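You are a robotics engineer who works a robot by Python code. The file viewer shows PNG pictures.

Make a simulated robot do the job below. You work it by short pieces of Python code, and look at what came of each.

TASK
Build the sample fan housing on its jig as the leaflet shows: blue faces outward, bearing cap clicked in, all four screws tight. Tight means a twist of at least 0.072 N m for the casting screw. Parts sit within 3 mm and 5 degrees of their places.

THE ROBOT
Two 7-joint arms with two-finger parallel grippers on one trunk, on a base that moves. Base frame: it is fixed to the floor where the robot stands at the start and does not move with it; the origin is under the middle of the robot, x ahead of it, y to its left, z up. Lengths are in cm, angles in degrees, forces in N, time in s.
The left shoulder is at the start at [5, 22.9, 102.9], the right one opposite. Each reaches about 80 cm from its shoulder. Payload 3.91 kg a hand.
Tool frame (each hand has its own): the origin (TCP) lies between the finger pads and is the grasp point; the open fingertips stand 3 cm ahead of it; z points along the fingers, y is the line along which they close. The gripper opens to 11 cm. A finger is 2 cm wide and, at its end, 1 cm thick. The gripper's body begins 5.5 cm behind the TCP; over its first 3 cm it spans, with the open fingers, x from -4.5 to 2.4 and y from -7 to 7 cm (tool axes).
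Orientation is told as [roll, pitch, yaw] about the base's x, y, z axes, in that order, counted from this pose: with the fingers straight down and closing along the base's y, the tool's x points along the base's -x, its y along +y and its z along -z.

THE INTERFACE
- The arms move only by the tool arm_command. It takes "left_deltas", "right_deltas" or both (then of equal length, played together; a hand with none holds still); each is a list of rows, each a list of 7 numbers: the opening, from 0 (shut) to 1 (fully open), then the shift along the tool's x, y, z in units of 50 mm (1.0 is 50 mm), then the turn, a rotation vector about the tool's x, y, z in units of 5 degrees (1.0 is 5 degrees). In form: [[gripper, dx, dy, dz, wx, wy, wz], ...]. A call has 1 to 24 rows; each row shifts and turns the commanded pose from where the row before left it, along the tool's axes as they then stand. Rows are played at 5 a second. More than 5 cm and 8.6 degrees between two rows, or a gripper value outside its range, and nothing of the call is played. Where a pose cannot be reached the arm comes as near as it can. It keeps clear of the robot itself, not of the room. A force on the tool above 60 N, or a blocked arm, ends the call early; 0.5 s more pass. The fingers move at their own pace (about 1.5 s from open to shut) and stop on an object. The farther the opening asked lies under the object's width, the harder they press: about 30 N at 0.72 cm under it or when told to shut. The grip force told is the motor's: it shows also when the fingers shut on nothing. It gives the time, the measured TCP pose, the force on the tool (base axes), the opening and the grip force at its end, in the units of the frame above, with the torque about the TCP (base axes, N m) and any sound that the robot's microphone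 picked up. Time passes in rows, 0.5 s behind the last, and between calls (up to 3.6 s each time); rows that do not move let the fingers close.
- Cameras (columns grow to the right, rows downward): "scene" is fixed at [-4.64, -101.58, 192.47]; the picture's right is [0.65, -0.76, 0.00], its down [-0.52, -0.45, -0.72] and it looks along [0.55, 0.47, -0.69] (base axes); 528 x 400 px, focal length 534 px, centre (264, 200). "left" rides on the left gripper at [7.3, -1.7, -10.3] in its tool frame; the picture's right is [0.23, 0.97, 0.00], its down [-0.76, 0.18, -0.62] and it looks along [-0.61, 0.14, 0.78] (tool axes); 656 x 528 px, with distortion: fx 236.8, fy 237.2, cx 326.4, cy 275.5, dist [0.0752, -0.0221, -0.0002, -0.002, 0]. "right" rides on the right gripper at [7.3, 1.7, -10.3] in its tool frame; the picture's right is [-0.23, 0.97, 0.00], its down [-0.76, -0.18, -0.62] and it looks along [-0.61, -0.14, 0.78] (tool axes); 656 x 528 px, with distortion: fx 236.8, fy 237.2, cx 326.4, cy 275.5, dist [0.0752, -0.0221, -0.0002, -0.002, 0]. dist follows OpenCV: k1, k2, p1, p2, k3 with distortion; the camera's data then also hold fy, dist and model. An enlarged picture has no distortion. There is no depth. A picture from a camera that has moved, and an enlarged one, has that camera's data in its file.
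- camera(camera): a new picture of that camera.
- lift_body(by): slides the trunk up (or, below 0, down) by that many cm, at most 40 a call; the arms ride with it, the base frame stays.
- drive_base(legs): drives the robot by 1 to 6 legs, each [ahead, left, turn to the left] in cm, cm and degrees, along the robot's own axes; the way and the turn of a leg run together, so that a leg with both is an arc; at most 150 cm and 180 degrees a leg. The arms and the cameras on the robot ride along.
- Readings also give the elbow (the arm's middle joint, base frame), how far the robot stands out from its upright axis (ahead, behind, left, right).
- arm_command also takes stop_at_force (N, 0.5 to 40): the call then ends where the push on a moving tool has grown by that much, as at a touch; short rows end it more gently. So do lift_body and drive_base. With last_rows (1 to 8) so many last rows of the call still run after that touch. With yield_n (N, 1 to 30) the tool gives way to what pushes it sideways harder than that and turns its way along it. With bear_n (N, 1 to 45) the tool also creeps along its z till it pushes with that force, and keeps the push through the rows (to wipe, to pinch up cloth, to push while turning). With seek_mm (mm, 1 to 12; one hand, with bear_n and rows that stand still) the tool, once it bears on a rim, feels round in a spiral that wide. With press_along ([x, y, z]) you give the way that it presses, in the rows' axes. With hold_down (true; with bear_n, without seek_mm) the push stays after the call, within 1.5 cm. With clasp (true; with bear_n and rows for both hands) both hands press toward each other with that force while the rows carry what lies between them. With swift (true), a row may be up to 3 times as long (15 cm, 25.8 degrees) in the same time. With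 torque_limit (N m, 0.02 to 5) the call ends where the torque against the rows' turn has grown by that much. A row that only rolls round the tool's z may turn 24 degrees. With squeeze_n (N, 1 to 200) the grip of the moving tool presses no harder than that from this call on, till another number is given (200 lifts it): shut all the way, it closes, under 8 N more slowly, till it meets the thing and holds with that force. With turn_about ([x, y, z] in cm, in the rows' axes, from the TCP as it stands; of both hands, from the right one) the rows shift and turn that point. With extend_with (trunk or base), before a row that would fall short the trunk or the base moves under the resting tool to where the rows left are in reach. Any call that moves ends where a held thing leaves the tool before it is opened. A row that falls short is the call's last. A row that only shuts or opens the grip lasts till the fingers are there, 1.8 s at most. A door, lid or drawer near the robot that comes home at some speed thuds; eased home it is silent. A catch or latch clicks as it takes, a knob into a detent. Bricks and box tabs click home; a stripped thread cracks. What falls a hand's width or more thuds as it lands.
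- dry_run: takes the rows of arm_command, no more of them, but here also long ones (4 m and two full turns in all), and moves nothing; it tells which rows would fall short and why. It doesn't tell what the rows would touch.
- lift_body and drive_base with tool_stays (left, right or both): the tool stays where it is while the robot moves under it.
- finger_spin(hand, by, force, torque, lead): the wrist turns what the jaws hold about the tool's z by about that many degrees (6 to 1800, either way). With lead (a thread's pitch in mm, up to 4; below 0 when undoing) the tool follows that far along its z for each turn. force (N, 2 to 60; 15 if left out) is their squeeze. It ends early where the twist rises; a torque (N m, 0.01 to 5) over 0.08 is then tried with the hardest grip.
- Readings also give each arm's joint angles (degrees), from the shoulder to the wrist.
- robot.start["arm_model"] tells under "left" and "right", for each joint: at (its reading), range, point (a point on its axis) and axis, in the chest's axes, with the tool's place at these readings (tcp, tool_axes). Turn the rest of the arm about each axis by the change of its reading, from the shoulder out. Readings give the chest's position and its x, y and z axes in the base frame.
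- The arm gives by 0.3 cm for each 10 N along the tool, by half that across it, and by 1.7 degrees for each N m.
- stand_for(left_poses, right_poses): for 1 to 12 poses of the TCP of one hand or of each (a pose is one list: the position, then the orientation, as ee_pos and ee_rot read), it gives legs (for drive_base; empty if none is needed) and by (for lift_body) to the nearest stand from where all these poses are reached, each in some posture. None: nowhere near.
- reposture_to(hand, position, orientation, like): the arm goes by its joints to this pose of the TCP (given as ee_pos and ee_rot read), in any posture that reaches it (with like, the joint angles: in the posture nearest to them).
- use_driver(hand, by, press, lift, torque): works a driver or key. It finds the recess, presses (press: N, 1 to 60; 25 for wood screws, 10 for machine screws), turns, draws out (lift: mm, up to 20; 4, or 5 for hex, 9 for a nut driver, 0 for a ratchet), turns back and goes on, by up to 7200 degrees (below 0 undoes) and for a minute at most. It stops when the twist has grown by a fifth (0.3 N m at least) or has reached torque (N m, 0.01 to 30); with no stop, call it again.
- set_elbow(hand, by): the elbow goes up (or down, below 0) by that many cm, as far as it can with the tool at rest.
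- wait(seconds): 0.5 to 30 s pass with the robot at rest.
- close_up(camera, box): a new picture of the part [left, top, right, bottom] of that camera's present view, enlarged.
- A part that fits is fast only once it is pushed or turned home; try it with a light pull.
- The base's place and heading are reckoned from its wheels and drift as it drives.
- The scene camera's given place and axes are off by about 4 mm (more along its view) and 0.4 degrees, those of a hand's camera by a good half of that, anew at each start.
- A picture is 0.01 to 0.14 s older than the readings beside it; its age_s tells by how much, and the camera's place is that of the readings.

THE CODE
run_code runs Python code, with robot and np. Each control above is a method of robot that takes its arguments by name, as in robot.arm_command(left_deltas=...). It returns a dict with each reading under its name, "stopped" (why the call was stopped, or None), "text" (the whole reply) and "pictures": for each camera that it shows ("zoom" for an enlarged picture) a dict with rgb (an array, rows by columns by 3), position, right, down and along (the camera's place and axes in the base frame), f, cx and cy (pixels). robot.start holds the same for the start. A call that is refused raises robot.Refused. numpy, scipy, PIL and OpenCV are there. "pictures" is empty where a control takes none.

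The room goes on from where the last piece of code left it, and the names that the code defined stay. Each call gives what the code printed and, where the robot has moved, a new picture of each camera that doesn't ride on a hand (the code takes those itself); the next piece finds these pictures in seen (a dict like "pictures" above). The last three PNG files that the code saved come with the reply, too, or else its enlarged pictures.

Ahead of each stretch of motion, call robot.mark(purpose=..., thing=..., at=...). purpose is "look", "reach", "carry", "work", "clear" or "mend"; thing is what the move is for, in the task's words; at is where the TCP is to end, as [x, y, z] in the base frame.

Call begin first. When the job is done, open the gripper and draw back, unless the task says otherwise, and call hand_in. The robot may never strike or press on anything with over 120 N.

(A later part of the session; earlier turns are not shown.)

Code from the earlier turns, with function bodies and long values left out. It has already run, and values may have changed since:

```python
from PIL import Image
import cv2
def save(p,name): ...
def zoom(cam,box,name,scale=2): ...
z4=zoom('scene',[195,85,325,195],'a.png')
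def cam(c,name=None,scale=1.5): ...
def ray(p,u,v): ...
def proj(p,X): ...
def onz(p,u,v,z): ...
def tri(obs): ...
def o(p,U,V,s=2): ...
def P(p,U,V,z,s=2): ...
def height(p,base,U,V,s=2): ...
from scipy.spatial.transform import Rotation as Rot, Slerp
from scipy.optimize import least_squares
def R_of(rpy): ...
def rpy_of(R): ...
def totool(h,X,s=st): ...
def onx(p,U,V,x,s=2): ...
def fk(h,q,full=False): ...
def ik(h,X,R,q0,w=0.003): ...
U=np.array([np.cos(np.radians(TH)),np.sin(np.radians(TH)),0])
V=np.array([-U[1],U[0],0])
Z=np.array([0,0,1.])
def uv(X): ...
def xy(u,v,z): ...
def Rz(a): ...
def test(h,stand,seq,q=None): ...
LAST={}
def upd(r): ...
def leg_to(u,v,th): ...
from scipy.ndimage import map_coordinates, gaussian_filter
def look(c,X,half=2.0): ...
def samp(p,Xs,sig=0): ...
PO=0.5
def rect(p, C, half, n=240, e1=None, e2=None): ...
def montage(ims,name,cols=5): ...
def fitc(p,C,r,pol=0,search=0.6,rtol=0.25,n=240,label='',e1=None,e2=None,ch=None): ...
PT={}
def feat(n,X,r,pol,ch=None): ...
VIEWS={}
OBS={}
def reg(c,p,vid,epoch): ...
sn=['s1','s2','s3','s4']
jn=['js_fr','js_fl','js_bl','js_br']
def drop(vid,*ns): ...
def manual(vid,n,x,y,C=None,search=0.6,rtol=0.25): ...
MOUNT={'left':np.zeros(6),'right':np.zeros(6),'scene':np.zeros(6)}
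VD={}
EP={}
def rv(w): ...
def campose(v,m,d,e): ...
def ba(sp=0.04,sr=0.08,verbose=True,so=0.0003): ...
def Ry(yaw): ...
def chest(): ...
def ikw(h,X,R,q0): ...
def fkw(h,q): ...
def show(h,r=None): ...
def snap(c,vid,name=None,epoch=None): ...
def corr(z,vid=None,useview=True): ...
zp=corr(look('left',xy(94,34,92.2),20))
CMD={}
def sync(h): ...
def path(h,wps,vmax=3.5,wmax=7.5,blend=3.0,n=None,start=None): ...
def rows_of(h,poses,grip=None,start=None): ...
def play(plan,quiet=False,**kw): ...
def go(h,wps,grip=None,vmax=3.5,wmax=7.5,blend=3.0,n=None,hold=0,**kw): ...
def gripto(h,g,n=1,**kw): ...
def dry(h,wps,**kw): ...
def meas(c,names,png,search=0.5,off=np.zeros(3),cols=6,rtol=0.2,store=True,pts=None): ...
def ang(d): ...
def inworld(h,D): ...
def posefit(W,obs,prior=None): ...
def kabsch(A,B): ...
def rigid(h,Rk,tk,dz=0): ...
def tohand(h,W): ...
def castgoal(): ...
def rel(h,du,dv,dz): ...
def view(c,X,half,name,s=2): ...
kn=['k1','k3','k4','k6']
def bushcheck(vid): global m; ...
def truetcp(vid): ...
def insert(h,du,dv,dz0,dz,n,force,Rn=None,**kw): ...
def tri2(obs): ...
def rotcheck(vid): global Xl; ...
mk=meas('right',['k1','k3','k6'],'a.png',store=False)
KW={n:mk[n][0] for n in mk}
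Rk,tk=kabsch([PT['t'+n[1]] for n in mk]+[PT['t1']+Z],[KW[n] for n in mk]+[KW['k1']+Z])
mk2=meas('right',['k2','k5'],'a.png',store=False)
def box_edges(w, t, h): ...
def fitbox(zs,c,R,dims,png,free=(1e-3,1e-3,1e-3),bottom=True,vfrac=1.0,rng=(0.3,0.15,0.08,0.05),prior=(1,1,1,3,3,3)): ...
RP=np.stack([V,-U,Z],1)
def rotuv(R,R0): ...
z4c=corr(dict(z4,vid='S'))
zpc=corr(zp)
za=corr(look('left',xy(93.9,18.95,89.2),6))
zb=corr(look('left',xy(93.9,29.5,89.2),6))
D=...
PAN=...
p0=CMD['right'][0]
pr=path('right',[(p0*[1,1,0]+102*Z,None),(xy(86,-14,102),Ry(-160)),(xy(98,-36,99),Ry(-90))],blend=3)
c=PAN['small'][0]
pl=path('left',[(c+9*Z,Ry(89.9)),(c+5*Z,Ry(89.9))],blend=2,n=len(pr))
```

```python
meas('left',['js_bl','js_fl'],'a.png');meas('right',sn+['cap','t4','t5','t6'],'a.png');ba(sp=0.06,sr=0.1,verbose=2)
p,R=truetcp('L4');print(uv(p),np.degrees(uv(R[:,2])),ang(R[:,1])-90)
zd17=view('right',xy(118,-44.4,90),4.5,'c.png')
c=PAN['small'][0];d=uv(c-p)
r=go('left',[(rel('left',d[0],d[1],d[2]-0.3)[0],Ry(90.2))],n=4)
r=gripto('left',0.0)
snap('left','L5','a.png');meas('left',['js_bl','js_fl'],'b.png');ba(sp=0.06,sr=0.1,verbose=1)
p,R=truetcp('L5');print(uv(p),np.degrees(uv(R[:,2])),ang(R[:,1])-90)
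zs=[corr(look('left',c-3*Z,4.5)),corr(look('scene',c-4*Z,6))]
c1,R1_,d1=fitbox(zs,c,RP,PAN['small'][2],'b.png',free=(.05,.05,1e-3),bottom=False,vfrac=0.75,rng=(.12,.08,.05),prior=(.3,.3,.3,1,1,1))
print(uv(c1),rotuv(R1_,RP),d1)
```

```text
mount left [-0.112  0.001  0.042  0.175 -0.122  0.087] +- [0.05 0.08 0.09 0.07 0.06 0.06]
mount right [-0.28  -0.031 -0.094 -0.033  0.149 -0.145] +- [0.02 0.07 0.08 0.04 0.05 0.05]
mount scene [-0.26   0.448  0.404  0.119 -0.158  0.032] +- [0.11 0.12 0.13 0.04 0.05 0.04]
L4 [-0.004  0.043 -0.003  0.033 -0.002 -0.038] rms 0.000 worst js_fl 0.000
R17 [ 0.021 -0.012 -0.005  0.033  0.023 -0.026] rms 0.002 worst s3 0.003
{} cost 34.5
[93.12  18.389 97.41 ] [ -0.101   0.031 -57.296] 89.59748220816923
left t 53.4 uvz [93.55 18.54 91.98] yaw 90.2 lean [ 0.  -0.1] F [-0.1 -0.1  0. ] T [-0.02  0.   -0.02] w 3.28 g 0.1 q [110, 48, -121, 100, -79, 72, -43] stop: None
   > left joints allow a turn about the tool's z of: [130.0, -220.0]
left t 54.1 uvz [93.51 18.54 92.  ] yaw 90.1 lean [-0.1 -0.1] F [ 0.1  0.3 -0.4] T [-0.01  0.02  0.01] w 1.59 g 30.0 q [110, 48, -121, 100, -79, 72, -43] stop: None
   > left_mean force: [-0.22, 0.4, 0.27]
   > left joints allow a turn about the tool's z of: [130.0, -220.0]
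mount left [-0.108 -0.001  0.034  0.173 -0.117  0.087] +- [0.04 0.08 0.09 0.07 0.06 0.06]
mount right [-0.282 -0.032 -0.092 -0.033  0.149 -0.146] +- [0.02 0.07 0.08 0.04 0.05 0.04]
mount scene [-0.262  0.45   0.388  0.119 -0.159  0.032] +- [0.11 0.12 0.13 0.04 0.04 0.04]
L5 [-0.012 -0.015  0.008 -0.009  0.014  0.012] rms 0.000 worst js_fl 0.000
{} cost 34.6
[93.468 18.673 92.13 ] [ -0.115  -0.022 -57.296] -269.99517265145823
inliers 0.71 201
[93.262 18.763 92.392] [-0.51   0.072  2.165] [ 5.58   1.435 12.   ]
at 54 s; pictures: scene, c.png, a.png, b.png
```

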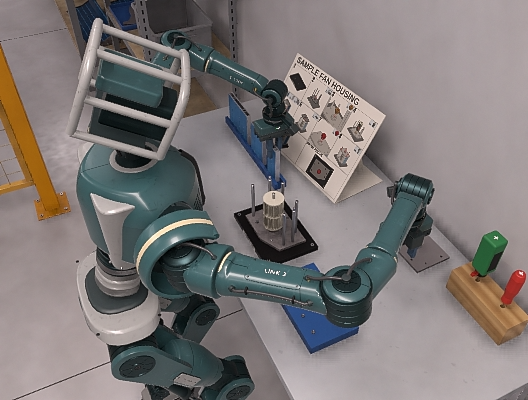

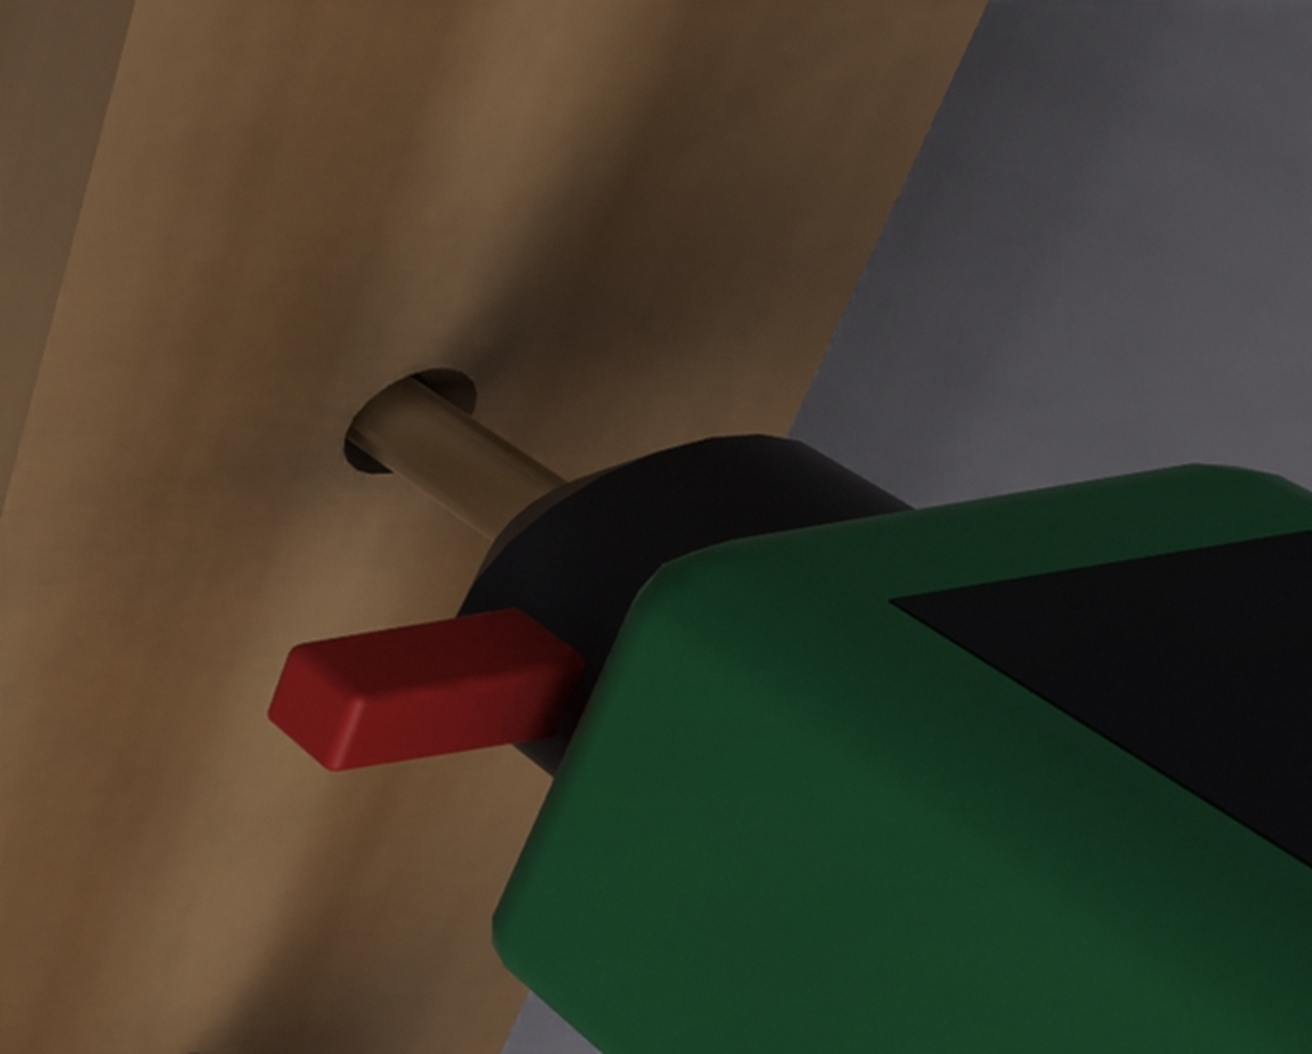

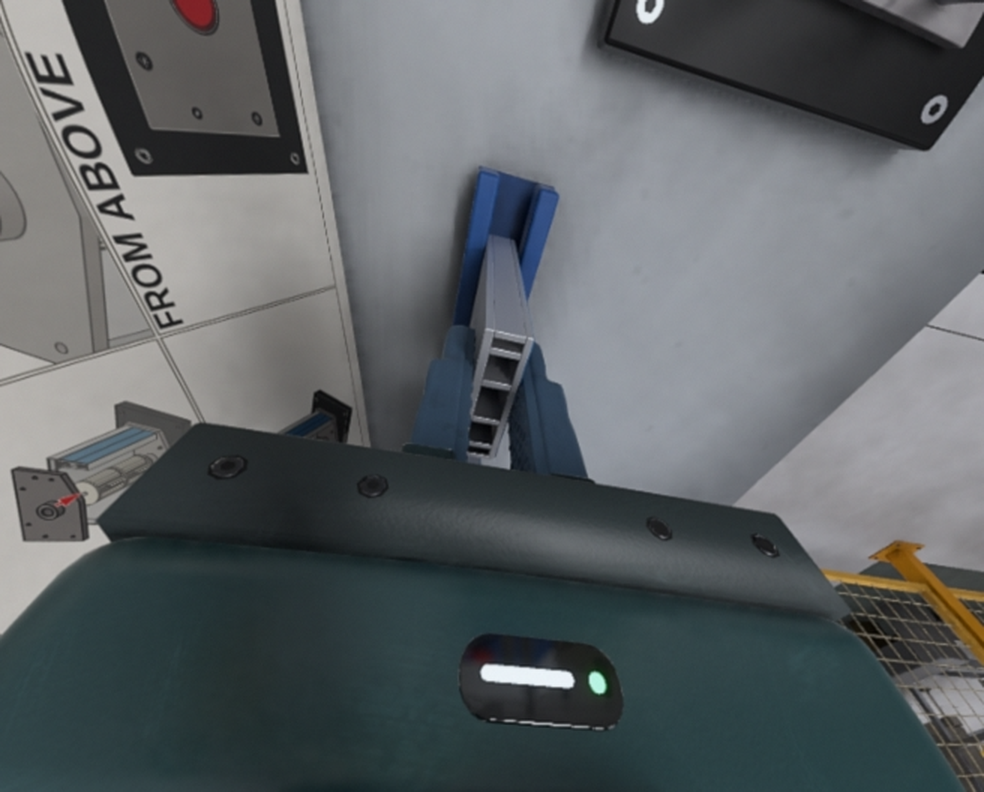

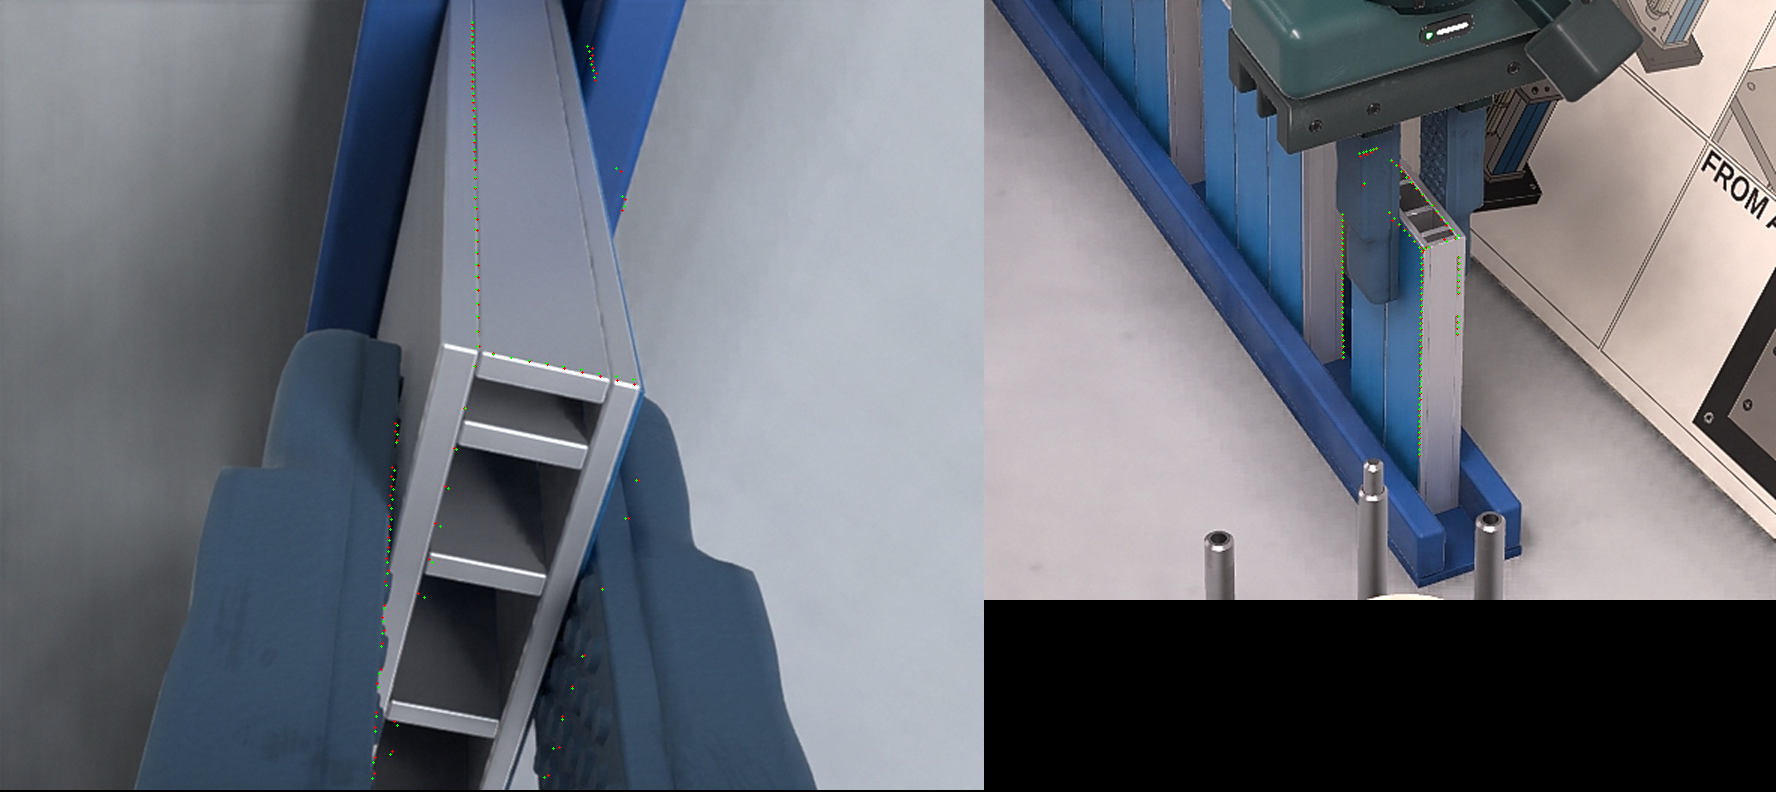

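```python
p,R=truetcp('L5')
cH=R.T@(xy(uv(p)[0],18.69,92.34)-p);print(cH)
RPH=np.diag([-1.,1,-1]) # panel axes in the tool frame
tg=(KW['k2']+KW['k3'])/2
robot.mark(purpose='carry',thing='narrow side panel',at=(tg*[1,1,0]+94.15*Z).tolist())
p0=CMD['left'][0]
wps=[(p0+6*Z,Ry(90.2)),(p0+xy(-1,-3,17.8),Ry(110)),(tg*[1,1,0]+110.3*Z,Ry(180)),(tg*[1,1,0]+108.1*Z,Ry(180))]
dry('left',wps,blend=4)
r=go('left',wps,blend=4)
snap('left','L6','a.png');meas('left',jn+sn+['cap'],'b.png');ba(sp=0.06,sr=0.1,verbose=1)
TILE=[]
def tiles(items,png,halfcm=0.5,n=240,cols=6):
    TILE.clear();ims=[]
    for c,nm,X in items:
        z=corr(look(c,X,1.0));q=proj(z,X);s=halfcm*z['f']/((X-z['position'])@z['along'])/(n/2)
        g=(np.arange(n)+.5-n/2)*s;im=np.stack([map_coordinates(z['rgb'][...,k].astype(float),np.meshgrid(q[1]+g-PO,q[0]+g-PO,indexing='ij'),order=3) for k in range(3)],-1)
        im=np.ascontiguousarray(np.clip(im*230/max(np.percentile(im,99),40),0,255).astype(np.uint8))
        cv2.drawMarker(im,(n//2,n//2),(0,255,0),cv2.MARKER_CROSS,9);cv2.putText(im,'%d %s %s'%(len(TILE),c,nm),(2,12),0,0.45,(255,0,0),1);im[0]=0;im[:,0]=0
        ims.append(im);TILE.append((z,nm,q,s,n,cols))
    montage(ims,png,cols)
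def pick(*XY):
    out=[]
    for x,y in XY:
        n,cols=TILE[0][4:];i=int(y//n)*cols+int(x//n);z,nm,q,s,_,_=TILE[i]
        u=q+(np.array([x%n,y%n])+.5-n/2)*s;out.append((z['vid'],nm,np.array([(u[0]-z['cx'])/z['f'],(u[1]-z['cy'])/z['f']])))
    return out
def panelpts(vid,cH,w,sp,RH=np.eye(3)):
    p,R=truetcp(vid);W={}
    for a,na in((1,'N'),(-1,'F')):
        for zz,nz in((0,'t'),(12,'b')):
            for b,nb in((1,'+'),(-1,'-')): W[na+nb+nz]=p+R@(cH+RH@np.array([a*w/2,b*0.76,zz]))
            W['h'+na+nz]=p+R@(cH+RH@np.array([a*sp/2,0,zz]))
    return W
WP=panelpts('L6',cH,5.4,2.8)
tiles([('left',n,WP[n]) for n in('N+t','N-t','N+b','N-b','F+t')]+[('scene',n,WP[n]) for n in('N+b','F+b','F-b','F+t','F-t','N+t')],'c.png')
```

```text
[-0.017  0.    -0.21 ]
every row is in reach
left t 58.0 uvz [ 83.67  -9.94 108.2 ] yaw 179.5 lean [ 0.4 -0.1] F [ 0.2 -0.  -1.4] T [0.01 0.   0.  ] w 1.58 g 30.3 q [136, 5, -115, 95, -44, 72, 72] stop: None
   > left joints allow a turn about the tool's z of: [260.0, -130.0]
mount left [-0.056  0.027  0.074  0.177 -0.127  0.065] +- [0.04 0.07 0.08 0.07 0.06 0.06]
mount right [-0.301 -0.029 -0.104 -0.04   0.145 -0.137] +- [0.02 0.07 0.08 0.04 0.04 0.04]
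mount scene [-0.294  0.422  0.366  0.117 -0.15   0.04 ] +- [0.11 0.12 0.13 0.04 0.04 0.04]
L6 [-0.096 -0.086 -0.05  -0.016  0.048  0.07 ] rms 0.004 worst js_br 0.007
{} cost 40.3
at 58 s; pictures: scene, a.png, b.png, c.png
```

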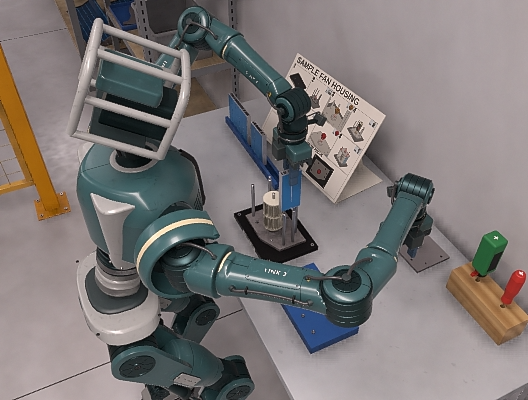

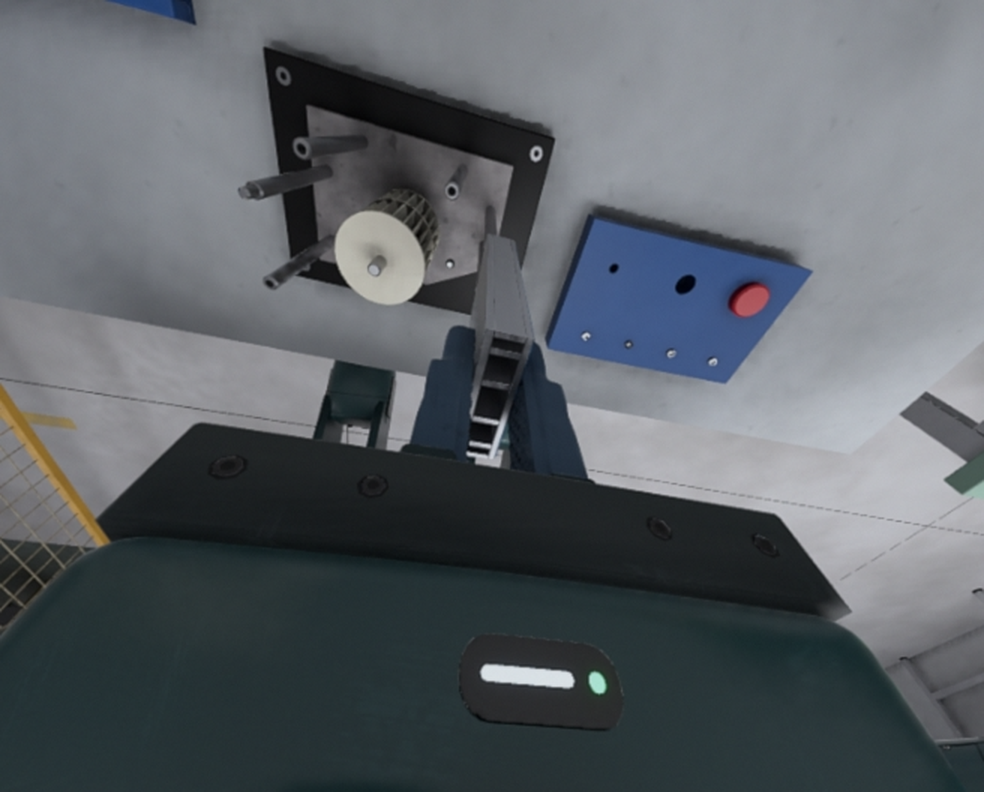

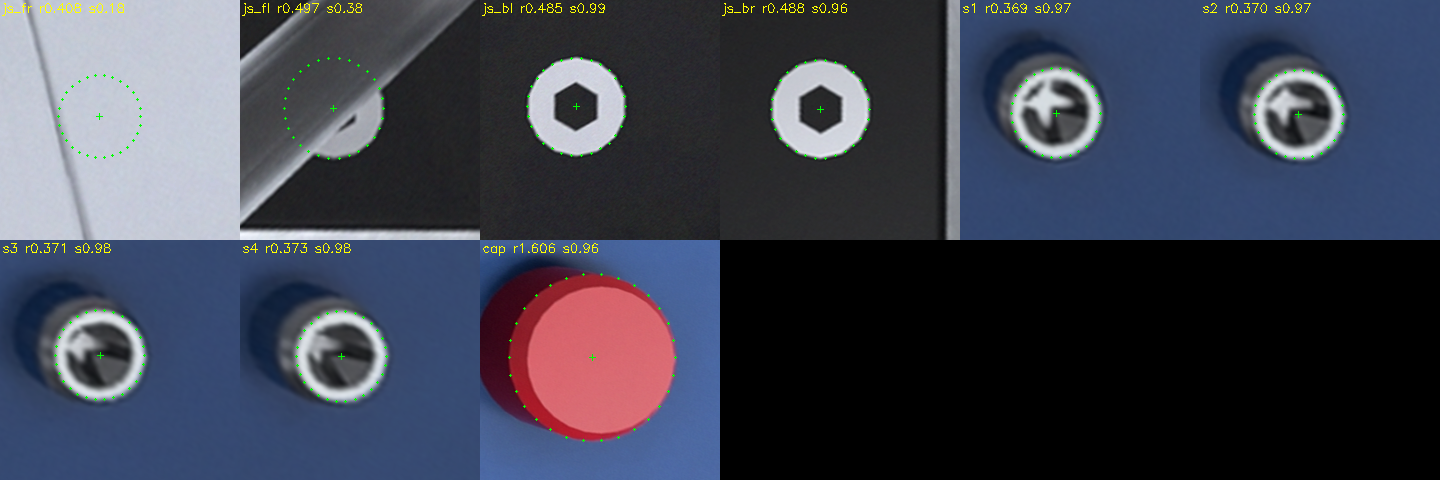

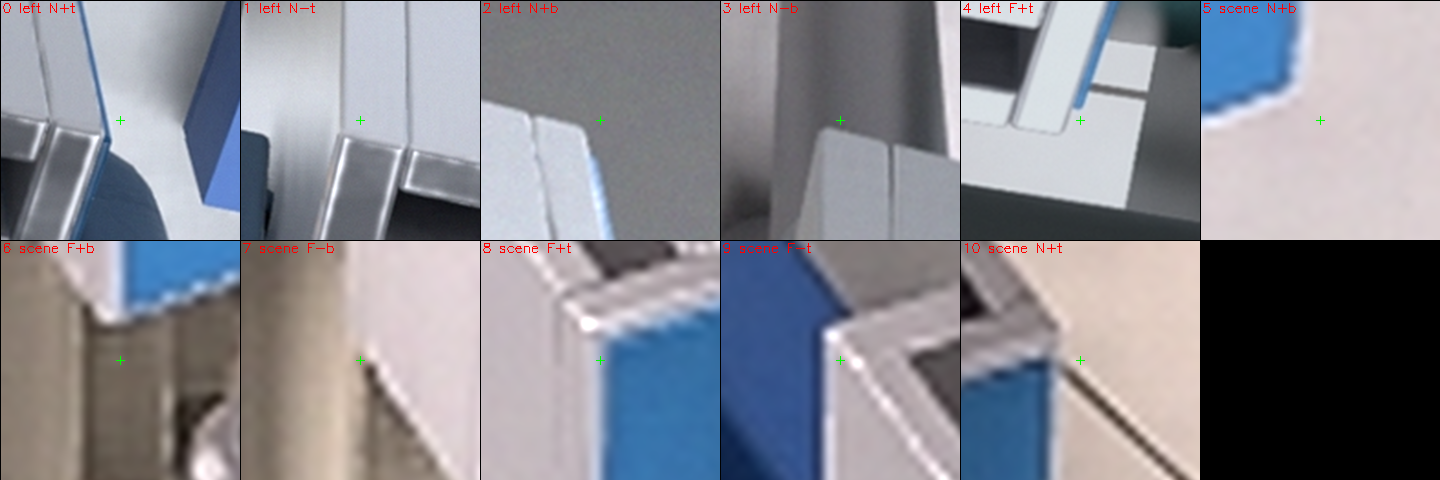

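```python
ob=pick((103,133),(340,134),(586,128),(822,125),(1063,135),(1306,92),(108,329),(345,336),(590,325),(826,330),(1064,331))
WP2,x=posefit(WP,ob);print(uv(x[:3]),uv(x[3:]))
def posts(cams,png='a.png',names=kn):
    global KW
    pts={n:PT[n][2]*Z+KW[n]*[1,1,0] for n in kn};A=[];B=[]
    for c in cams:
        mk=meas(c,names,png,store=False,pts=pts)
        for n in mk:
            if mk[n][2]>0.8: A.append(PT['t'+n[1]]);B.append(mk[n][0]);print(c,n,uv(mk[n][0]),end='; ')
    A=np.array(A);B=np.array(B);a=A-A.mean(0);b=B-B.mean(0)
    th=np.degrees(np.arctan2((a[:,0]*b[:,1]-a[:,1]*b[:,0]).sum(),(a[:,:2]*b[:,:2]).sum()))
    KW={'k%d'%i:B.mean(0)+Rz(th)@(PT['t%d'%i]-A.mean(0)) for i in range(1,7)};print()
posts(['left','scene'])
def panelerr(W,kN,kF):
    for n,k in(('hN',kN),('hF',kF)): print(n,'bottom',uv(W[n+'b']-KW[k]),'top',uv(W[n+'t']-KW[k]))
    G=[KW[kN]-12*Z,KW[kF]-12*Z,KW[kN],KW[kF]];Rk,tk=kabsch([W[n] for n in('hNb','hFb','hNt','hFt')],G)
    print('rot needed',uv(np.degrees(Rot.from_matrix(Rk).as_rotvec())));return Rk,tk
Rk,tk=panelerr(WP2,'k2','k3')
def tohandv(vid,W):
    p,R=truetcp(vid);return {n:R.T@(W[n]-p) for n in W}
def inworldv(vid,H):
    p,R=truetcp(vid);return {n:p+R@H[n] for n in H}
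PH=tohandv('L6',WP2);print({n:PH[n] for n in PH if n[0]=='h'})
```

```text
res mm [-0.01 -0.03 -0.   -0.1  -0.1   0.    0.01  0.12 -0.09  0.19  0.07  0.
 -0.02  0.13  0.1  -0.15 -0.12  0.21  0.04  0.01  0.14 -0.05]
[-0.023  0.072  0.11 ] [-0.046  0.014  0.021]
left k1 [87.633 -6.793 94.365]; left k4 [79.821  4.002 94.366]; left k6 [87.625  1.207 94.367]; scene k3 [82.522 -9.605 94.366]; scene k4 [79.805  4.001 94.366]; 
hN bottom [-0.177 -0.303  2.234] top [-0.257 -0.244 14.233]
hF bottom [-0.175 -0.28   2.215] top [-0.255 -0.221 14.215]
rot needed [0.282 0.383 0.47 ]
{'hNt': array([ 1.361, -0.077, -0.32 ]), 'hNb': array([ 1.358, -0.067, 11.68 ]), 'hFt': array([-1.439, -0.076, -0.321]), 'hFb': array([-1.442, -0.066, 11.679])}
at 58 s; pictures: a.png
```

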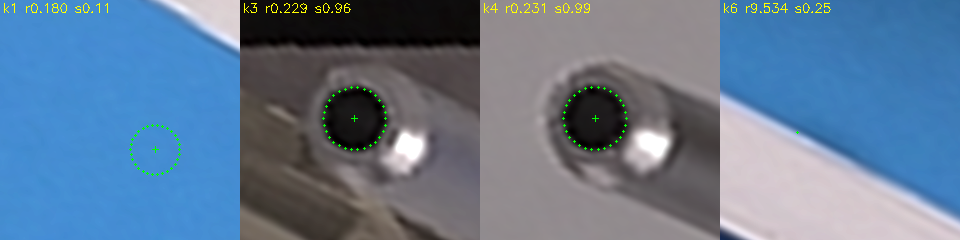

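```python
r=play({'left':([rigid('left',Rk,tk,13.7),rigid('left',Rk,tk,13.0),rigid('left',Rk,tk,12.5)],None)},stop_at_force=4)
def pcheck(vid,kN,kF):
    global Rk,tk,WP2
    snap('left',vid);meas('left',jn+sn+['cap'],'b.png');ba(sp=0.06,sr=0.1,verbose=0)
    posts(['left','scene']);WP2=inworldv(vid,PH);Rk,tk=panelerr(WP2,kN,kF)
    view('scene',(KW[kN]+KW[kF])/2,4,'c.png')
import time;t0=time.time()
pcheck('L7','k2','k3'); print(time.time()-t0)
```

```text
left t 59.0 uvz [ 84.02  -9.6  106.54] yaw -180.0 lean [-0.2  0.2] F [-0.1  0.2 -1.3] T [0. 0. 0.] w 1.58 g 30.2 q [134, 5, -116, 96, -45, 71, 72] stop: None
   > left joints allow a turn about the tool's z of: [260.0, -130.0]
left k1 [87.624 -6.776 94.356]; left k4 [79.814  4.017 94.357]; left k6 [87.616  1.224 94.358]; scene k4 [79.805  4.017 94.357]; 
hN bottom [ 0.045 -0.055  0.543] top [ 0.061 -0.05  12.543]
hF bottom [ 0.048 -0.055  0.547] top [ 0.064 -0.05  12.547]
rot needed [ 0.023 -0.077 -0.003]
26.245671033859253
at 59 s; pictures: scene, b.png, a.png, c.png
```

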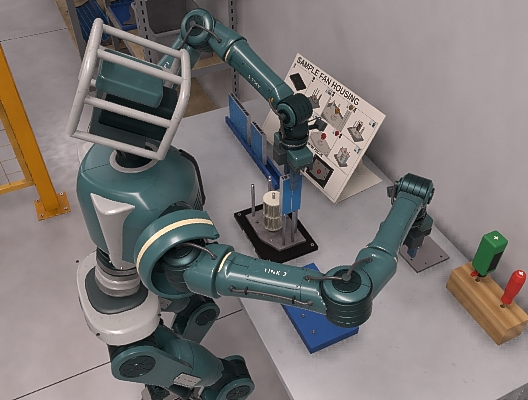

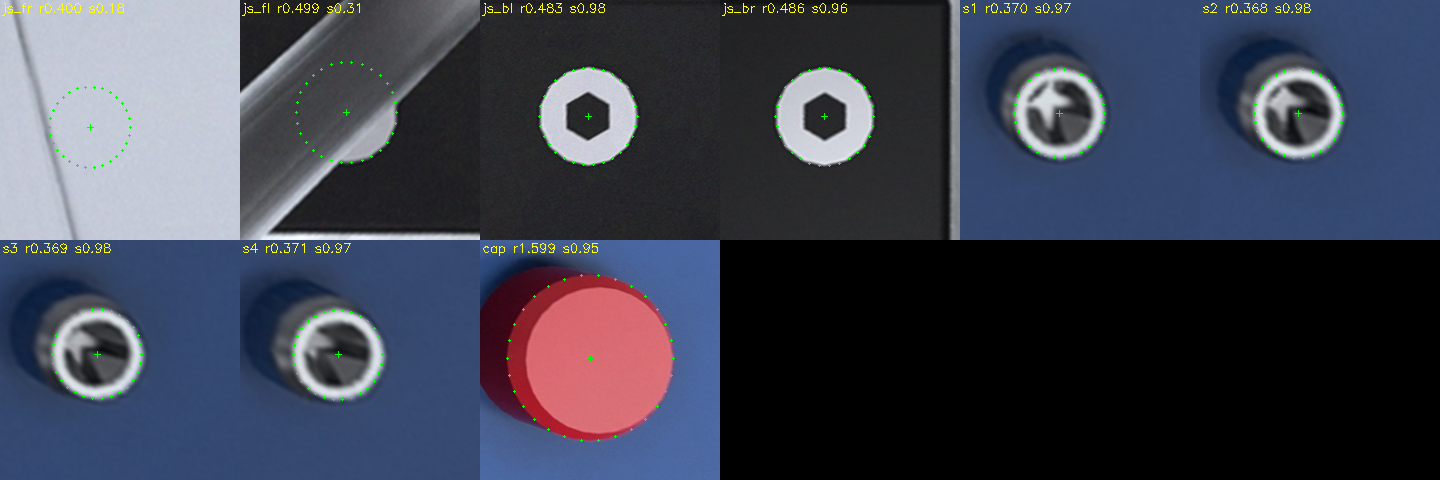

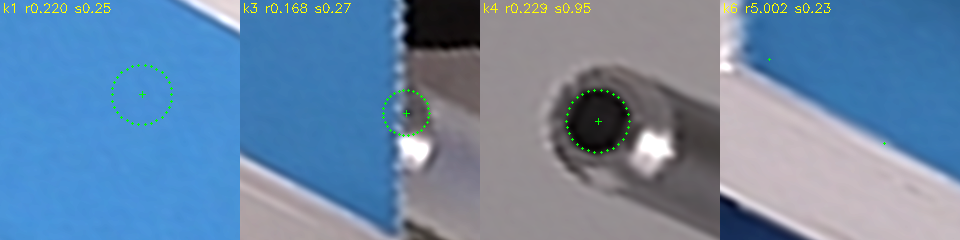

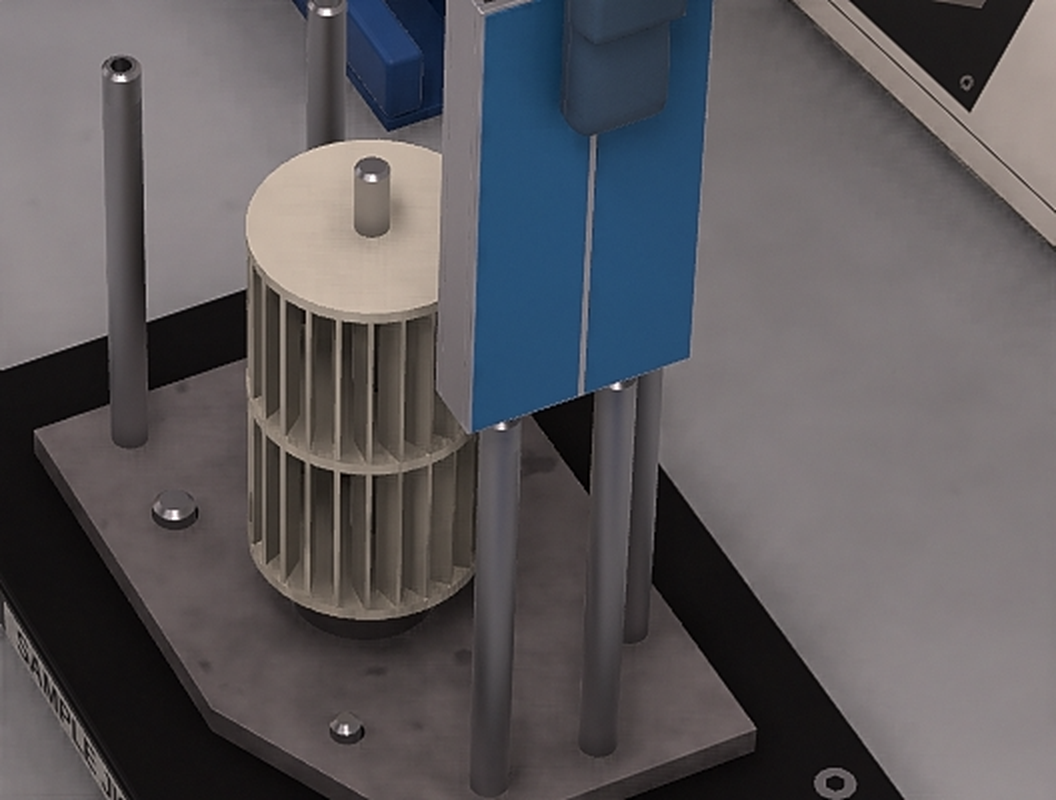

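```python
def loc(vid,sp=0.06,sr=0.1):
    W=VIEWS[vid];ks=[k for k in OBS if k[0]==vid]
    if not ks: VD[vid]=np.zeros(6);print(vid,'no marks');return
    X=np.array([PT[k[1]] for k in ks]);O=np.array([OBS[k] for k in ks])
    def f(d):
        p,R=campose(W,MOUNT[W['cam']],d,EP.get(W['epoch']));c=(X-p)@R
        return np.r_[((c[:,:2]/c[:,2:]-O)/0.0003).ravel(),d/np.array([sp]*3+[sr]*3)]
    s=least_squares(f,np.zeros(6),loss='soft_l1',f_scale=2);VD[vid]=s.x;print(vid,len(ks),'marks',s.x,'cost %.1f'%s.cost)
def pcheck(vid,kN,kF,half=4,dz=0):
    global Rk,tk,WP2
    snap('left',vid);meas('left',jn+sn+['cap'],'b.png');loc(vid)
    posts(['left','scene']);WP2=inworldv(vid,PH);Rk,tk=panelerr(WP2,kN,kF)
    view('scene',(KW[kN]+KW[kF])/2+dz*Z,half,'c.png')
def slide(h,du,dv,dz,force):
    p0,R=CMD[h];zs=[0.2,0.5,0.8,1.1]+list(np.linspace(1.6,dz-1.0,11))+[dz-0.6,dz-0.3,dz]
    return play({h:([(p0+xy(du,dv,-z),R) for z in zs],None)},stop_at_force=force)
r=slide('left',-0.04,0.05,12.9,7)
pcheck('L8','k2','k3',9,-5)
```

```text
left t 65.4 uvz [84.02 -9.72 94.2 ] yaw -180.0 lean [-0.2 -0.1] F [ 0.2  0.3 -0.6] T [ 0.08 -0.02  0.02] w 1.58 g 29.8 q [125, -1, -126, 100, -54, 54, 78] stop: stopped in row 18 (left hand): the force on the tool changed by as much as was asked; the commanded pose now lies on the row's line, as far along as the tool got
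   > left joints allow a turn about the tool's z of: [260.0, -120.0]
   > stopped in row 18 (left hand): the force on the tool changed by as much as was asked; the commanded pose now lies on the row's line, as far along as the tool got
L8 7 marks [-0.038 -0.123 -0.015 -0.08   0.038  0.008] cost 2.9
left k3 [82.516 -9.605 94.357]; left k4 [79.846  4.009 94.357]; left k6 [87.643  1.195 94.358]; scene k3 [82.517 -9.6   94.357]; scene k4 [79.836  4.017 94.357]; 
hN bottom [  0.001  -0.022 -11.973] top [0.041 0.015 0.026]
hF bottom [  0.004  -0.029 -11.964] top [0.043 0.008 0.036]
rot needed [ 0.179 -0.189 -0.145]
at 65 s; pictures: scene, b.png, a.png, c.png
```

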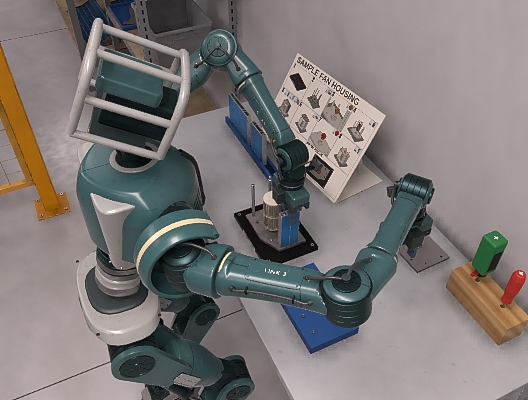

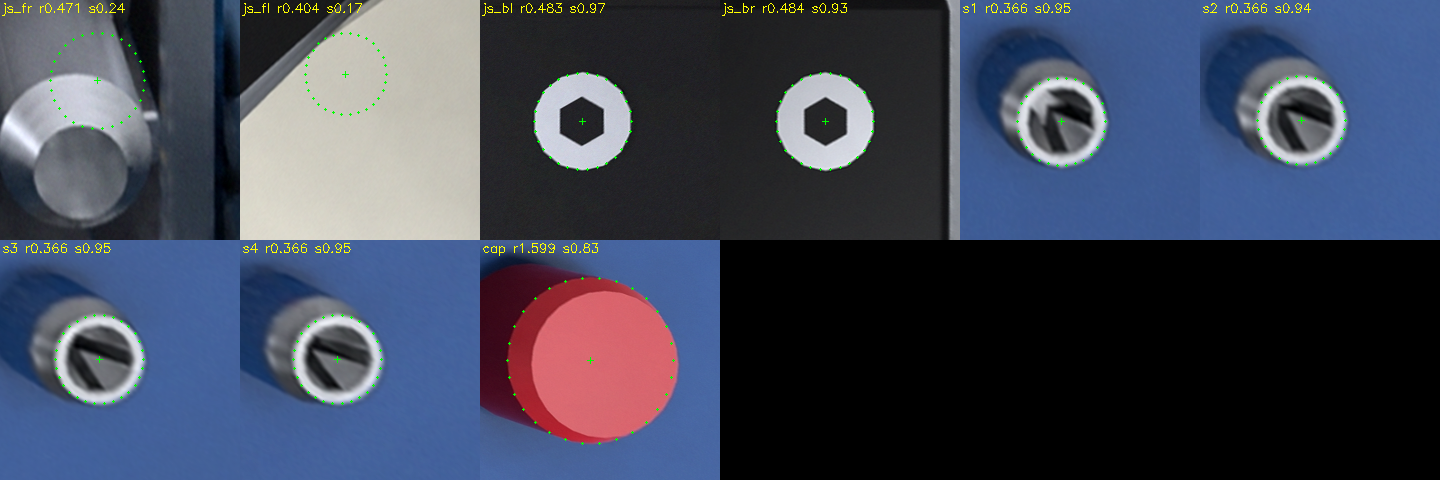

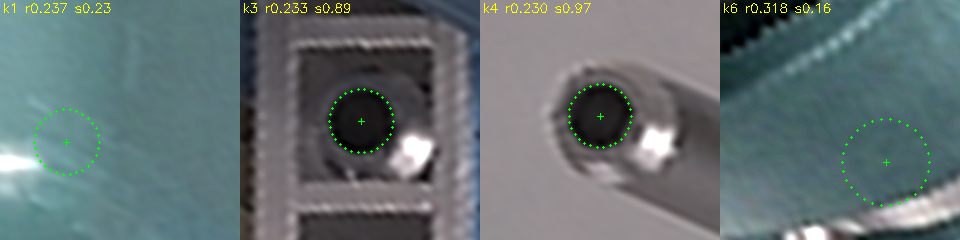

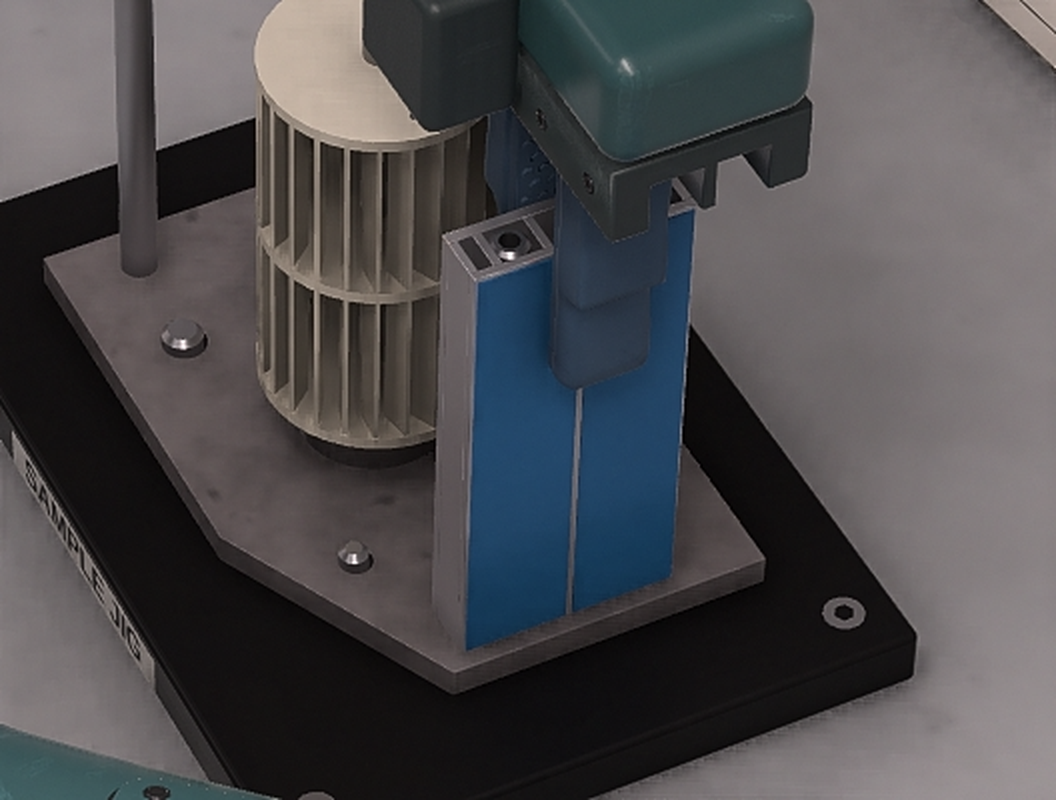

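```python
robot.mark(purpose='clear',thing='narrow side panel',at=(CMD['left'][0]+7*Z).tolist())
r=gripto('left',0.25,quiet=True)
c=PAN['med'][0];p0=CMD['left'][0]
robot.mark(purpose='reach',thing='middle-sized side panel',at=c.tolist())
wps=[(p0*[1,1,0]+101.5*Z,None),(c*[1,1,0]+101*Z,Ry(270)),(c+4.5*Z,Ry(270))]
ps=path('left',wps,vmax=4,blend=2.5)
for p,R in ps: print(uv(p).round(1),end=' ')
dry('left',wps,vmax=4,blend=2.5)
r=play({'left':(ps,[0.25]*4+[0.3])})
snap('left','L9','a.png');meas('left',['js_bl','js_fl'],'b.png');loc('L9')
p,R=truetcp('L9');print(uv(p),np.degrees(uv(R[:,2])),ang(R[:,1])-90)
z=corr(look('left',c,5));im=rect(z,c,5,800)
cv2.rectangle(im,(400-336,400-60),(400+336,400+60),(0,255,0),1);Image.fromarray(im[250:550]).save('c.png')
```

```text
[84.  -9.7 95.9] [84.  -9.7 99.1] [ 84.3  -8.4 101.3] [ 85.   -5.4 101.4] [ 85.8  -2.2 101.4] [ 86.6   0.9 101.4] [ 87.3   4.1 101.3] [ 88.1   7.2 101.3] [ 88.8  10.4 101.2] [ 89.6  13.5 101.2] [ 90.3  16.7 101.2] [ 91.1  19.8 101.1] [ 91.8  23.  101.1] [ 92.6  26.1 101. ] [ 93.2  28.7 100.3] [93.3 29.2 98.2] [93.3 29.2 96.8] every row is in reach
left t 69.8 uvz [93.15 29.07 96.74] yaw -89.8 lean [-0.2  0.3] F [-0.7 -0.4  0.7] T [ 0.03  0.   -0.04] w 3.26 g 0.1 q [118, 60, -123, 96, -77, 81, 121] stop: None
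   > left joints allow a turn about the tool's z of: [290.0, -50.0]
L9 no marks
[93.089 29.126 96.709] [ -0.123   0.293 -57.295] -89.7828608792618
at 70 s; pictures: scene, a.png, b.png, c.png
```

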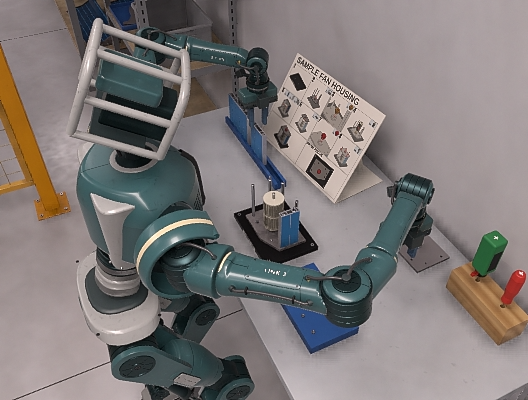

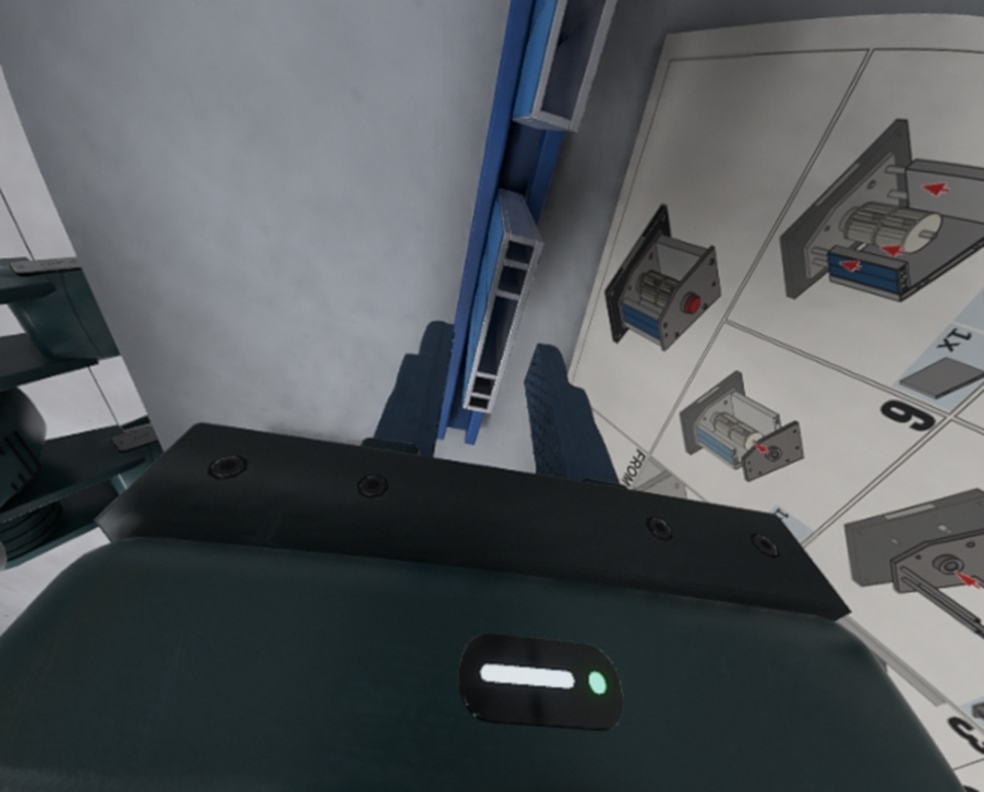

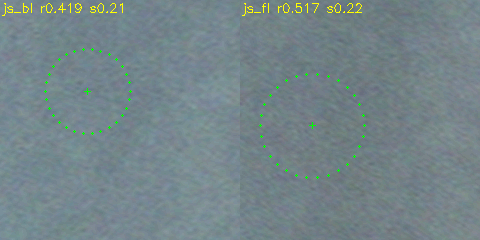

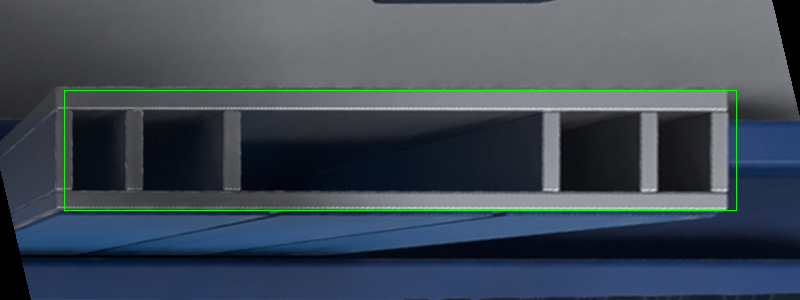

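```python
r=go('left',[(rel('left',0.2,0.15,-4.6)[0],Ry(269.85))],n=4)
r=gripto('left',0.0)
p=np.array(LAST['left_ee_pos']);R=R_of(LAST['left_ee_rot'])
cH=R.T@(xy(uv(p)[0],29.27,92.34)-p);cH[1]=-0.07;print(cH)
tg=(KW['k4']+KW['k5'])/2
robot.mark(purpose='carry',thing='middle-sized side panel',at=(tg*[1,1,0]+94.15*Z).tolist())
p0=CMD['left'][0];tq=(tg-Ry(180)@cH)*[1,1,0]
wps=[(p0+6*Z,Ry(269.85)),(p0+xy(-1,-4,17.8),Ry(255)),(tq+110.3*Z,Ry(180)),(tq+107.9*Z,Ry(180))]
dry('left',wps,blend=4)
r=go('left',wps,blend=4)
snap('left','L10','a.png');meas('left',jn+sn+['cap'],'b.png');loc('L10')
WP=panelpts('L10',cH,8.4,5.2)
tiles([('left',n,WP[n]) for n in('N+t','N-t','N+b','N-b')]+[('scene',n,WP[n]) for n in('N+b','F+b','F-b','F+t','F-t','N+t')],'c.png',cols=5)
```

```text
left t 71.0 uvz [93.37 29.41 92.22] yaw -89.8 lean [-0.2  0.2] F [ 0.2  0.1 -1.1] T [ 0.01  0.01 -0.03] w 3.26 g 0.1 q [112, 60, -124, 95, -80, 76, 121] stop: None
   > left joints allow a turn about the tool's z of: [290.0, -50.0]
left t 71.7 uvz [93.37 29.42 92.22] yaw -89.8 lean [-0.2  0.2] F [-0.6 -0.1  0. ] T [ 0.03 -0.02  0.01] w 1.57 g 30.0 q [112, 60, -124, 95, -80, 76, 121] stop: None
   > left_mean force: [-0.27, 0.24, 0.08]
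   > left joints allow a turn about the tool's z of: [290.0, -50.0]
[-0.151 -0.07  -0.121]
every row is in reach
left t 75.8 uvz [ 82.58   3.85 108.03] yaw -179.7 lean [-0.   0.3] F [-0.3  0.3 -2.1] T [-0.04 -0.01  0.04] w 1.55 g 30.2 q [123, 35, -100, 114, -62, 88, 76] stop: None
   > left joints allow a turn about the tool's z of: [250.0, -130.0]
L10 9 marks [-0.136 -0.093 -0.035 -0.021  0.047  0.078] cost 4.5
at 76 s; pictures: scene, a.png, b.png, c.png
```

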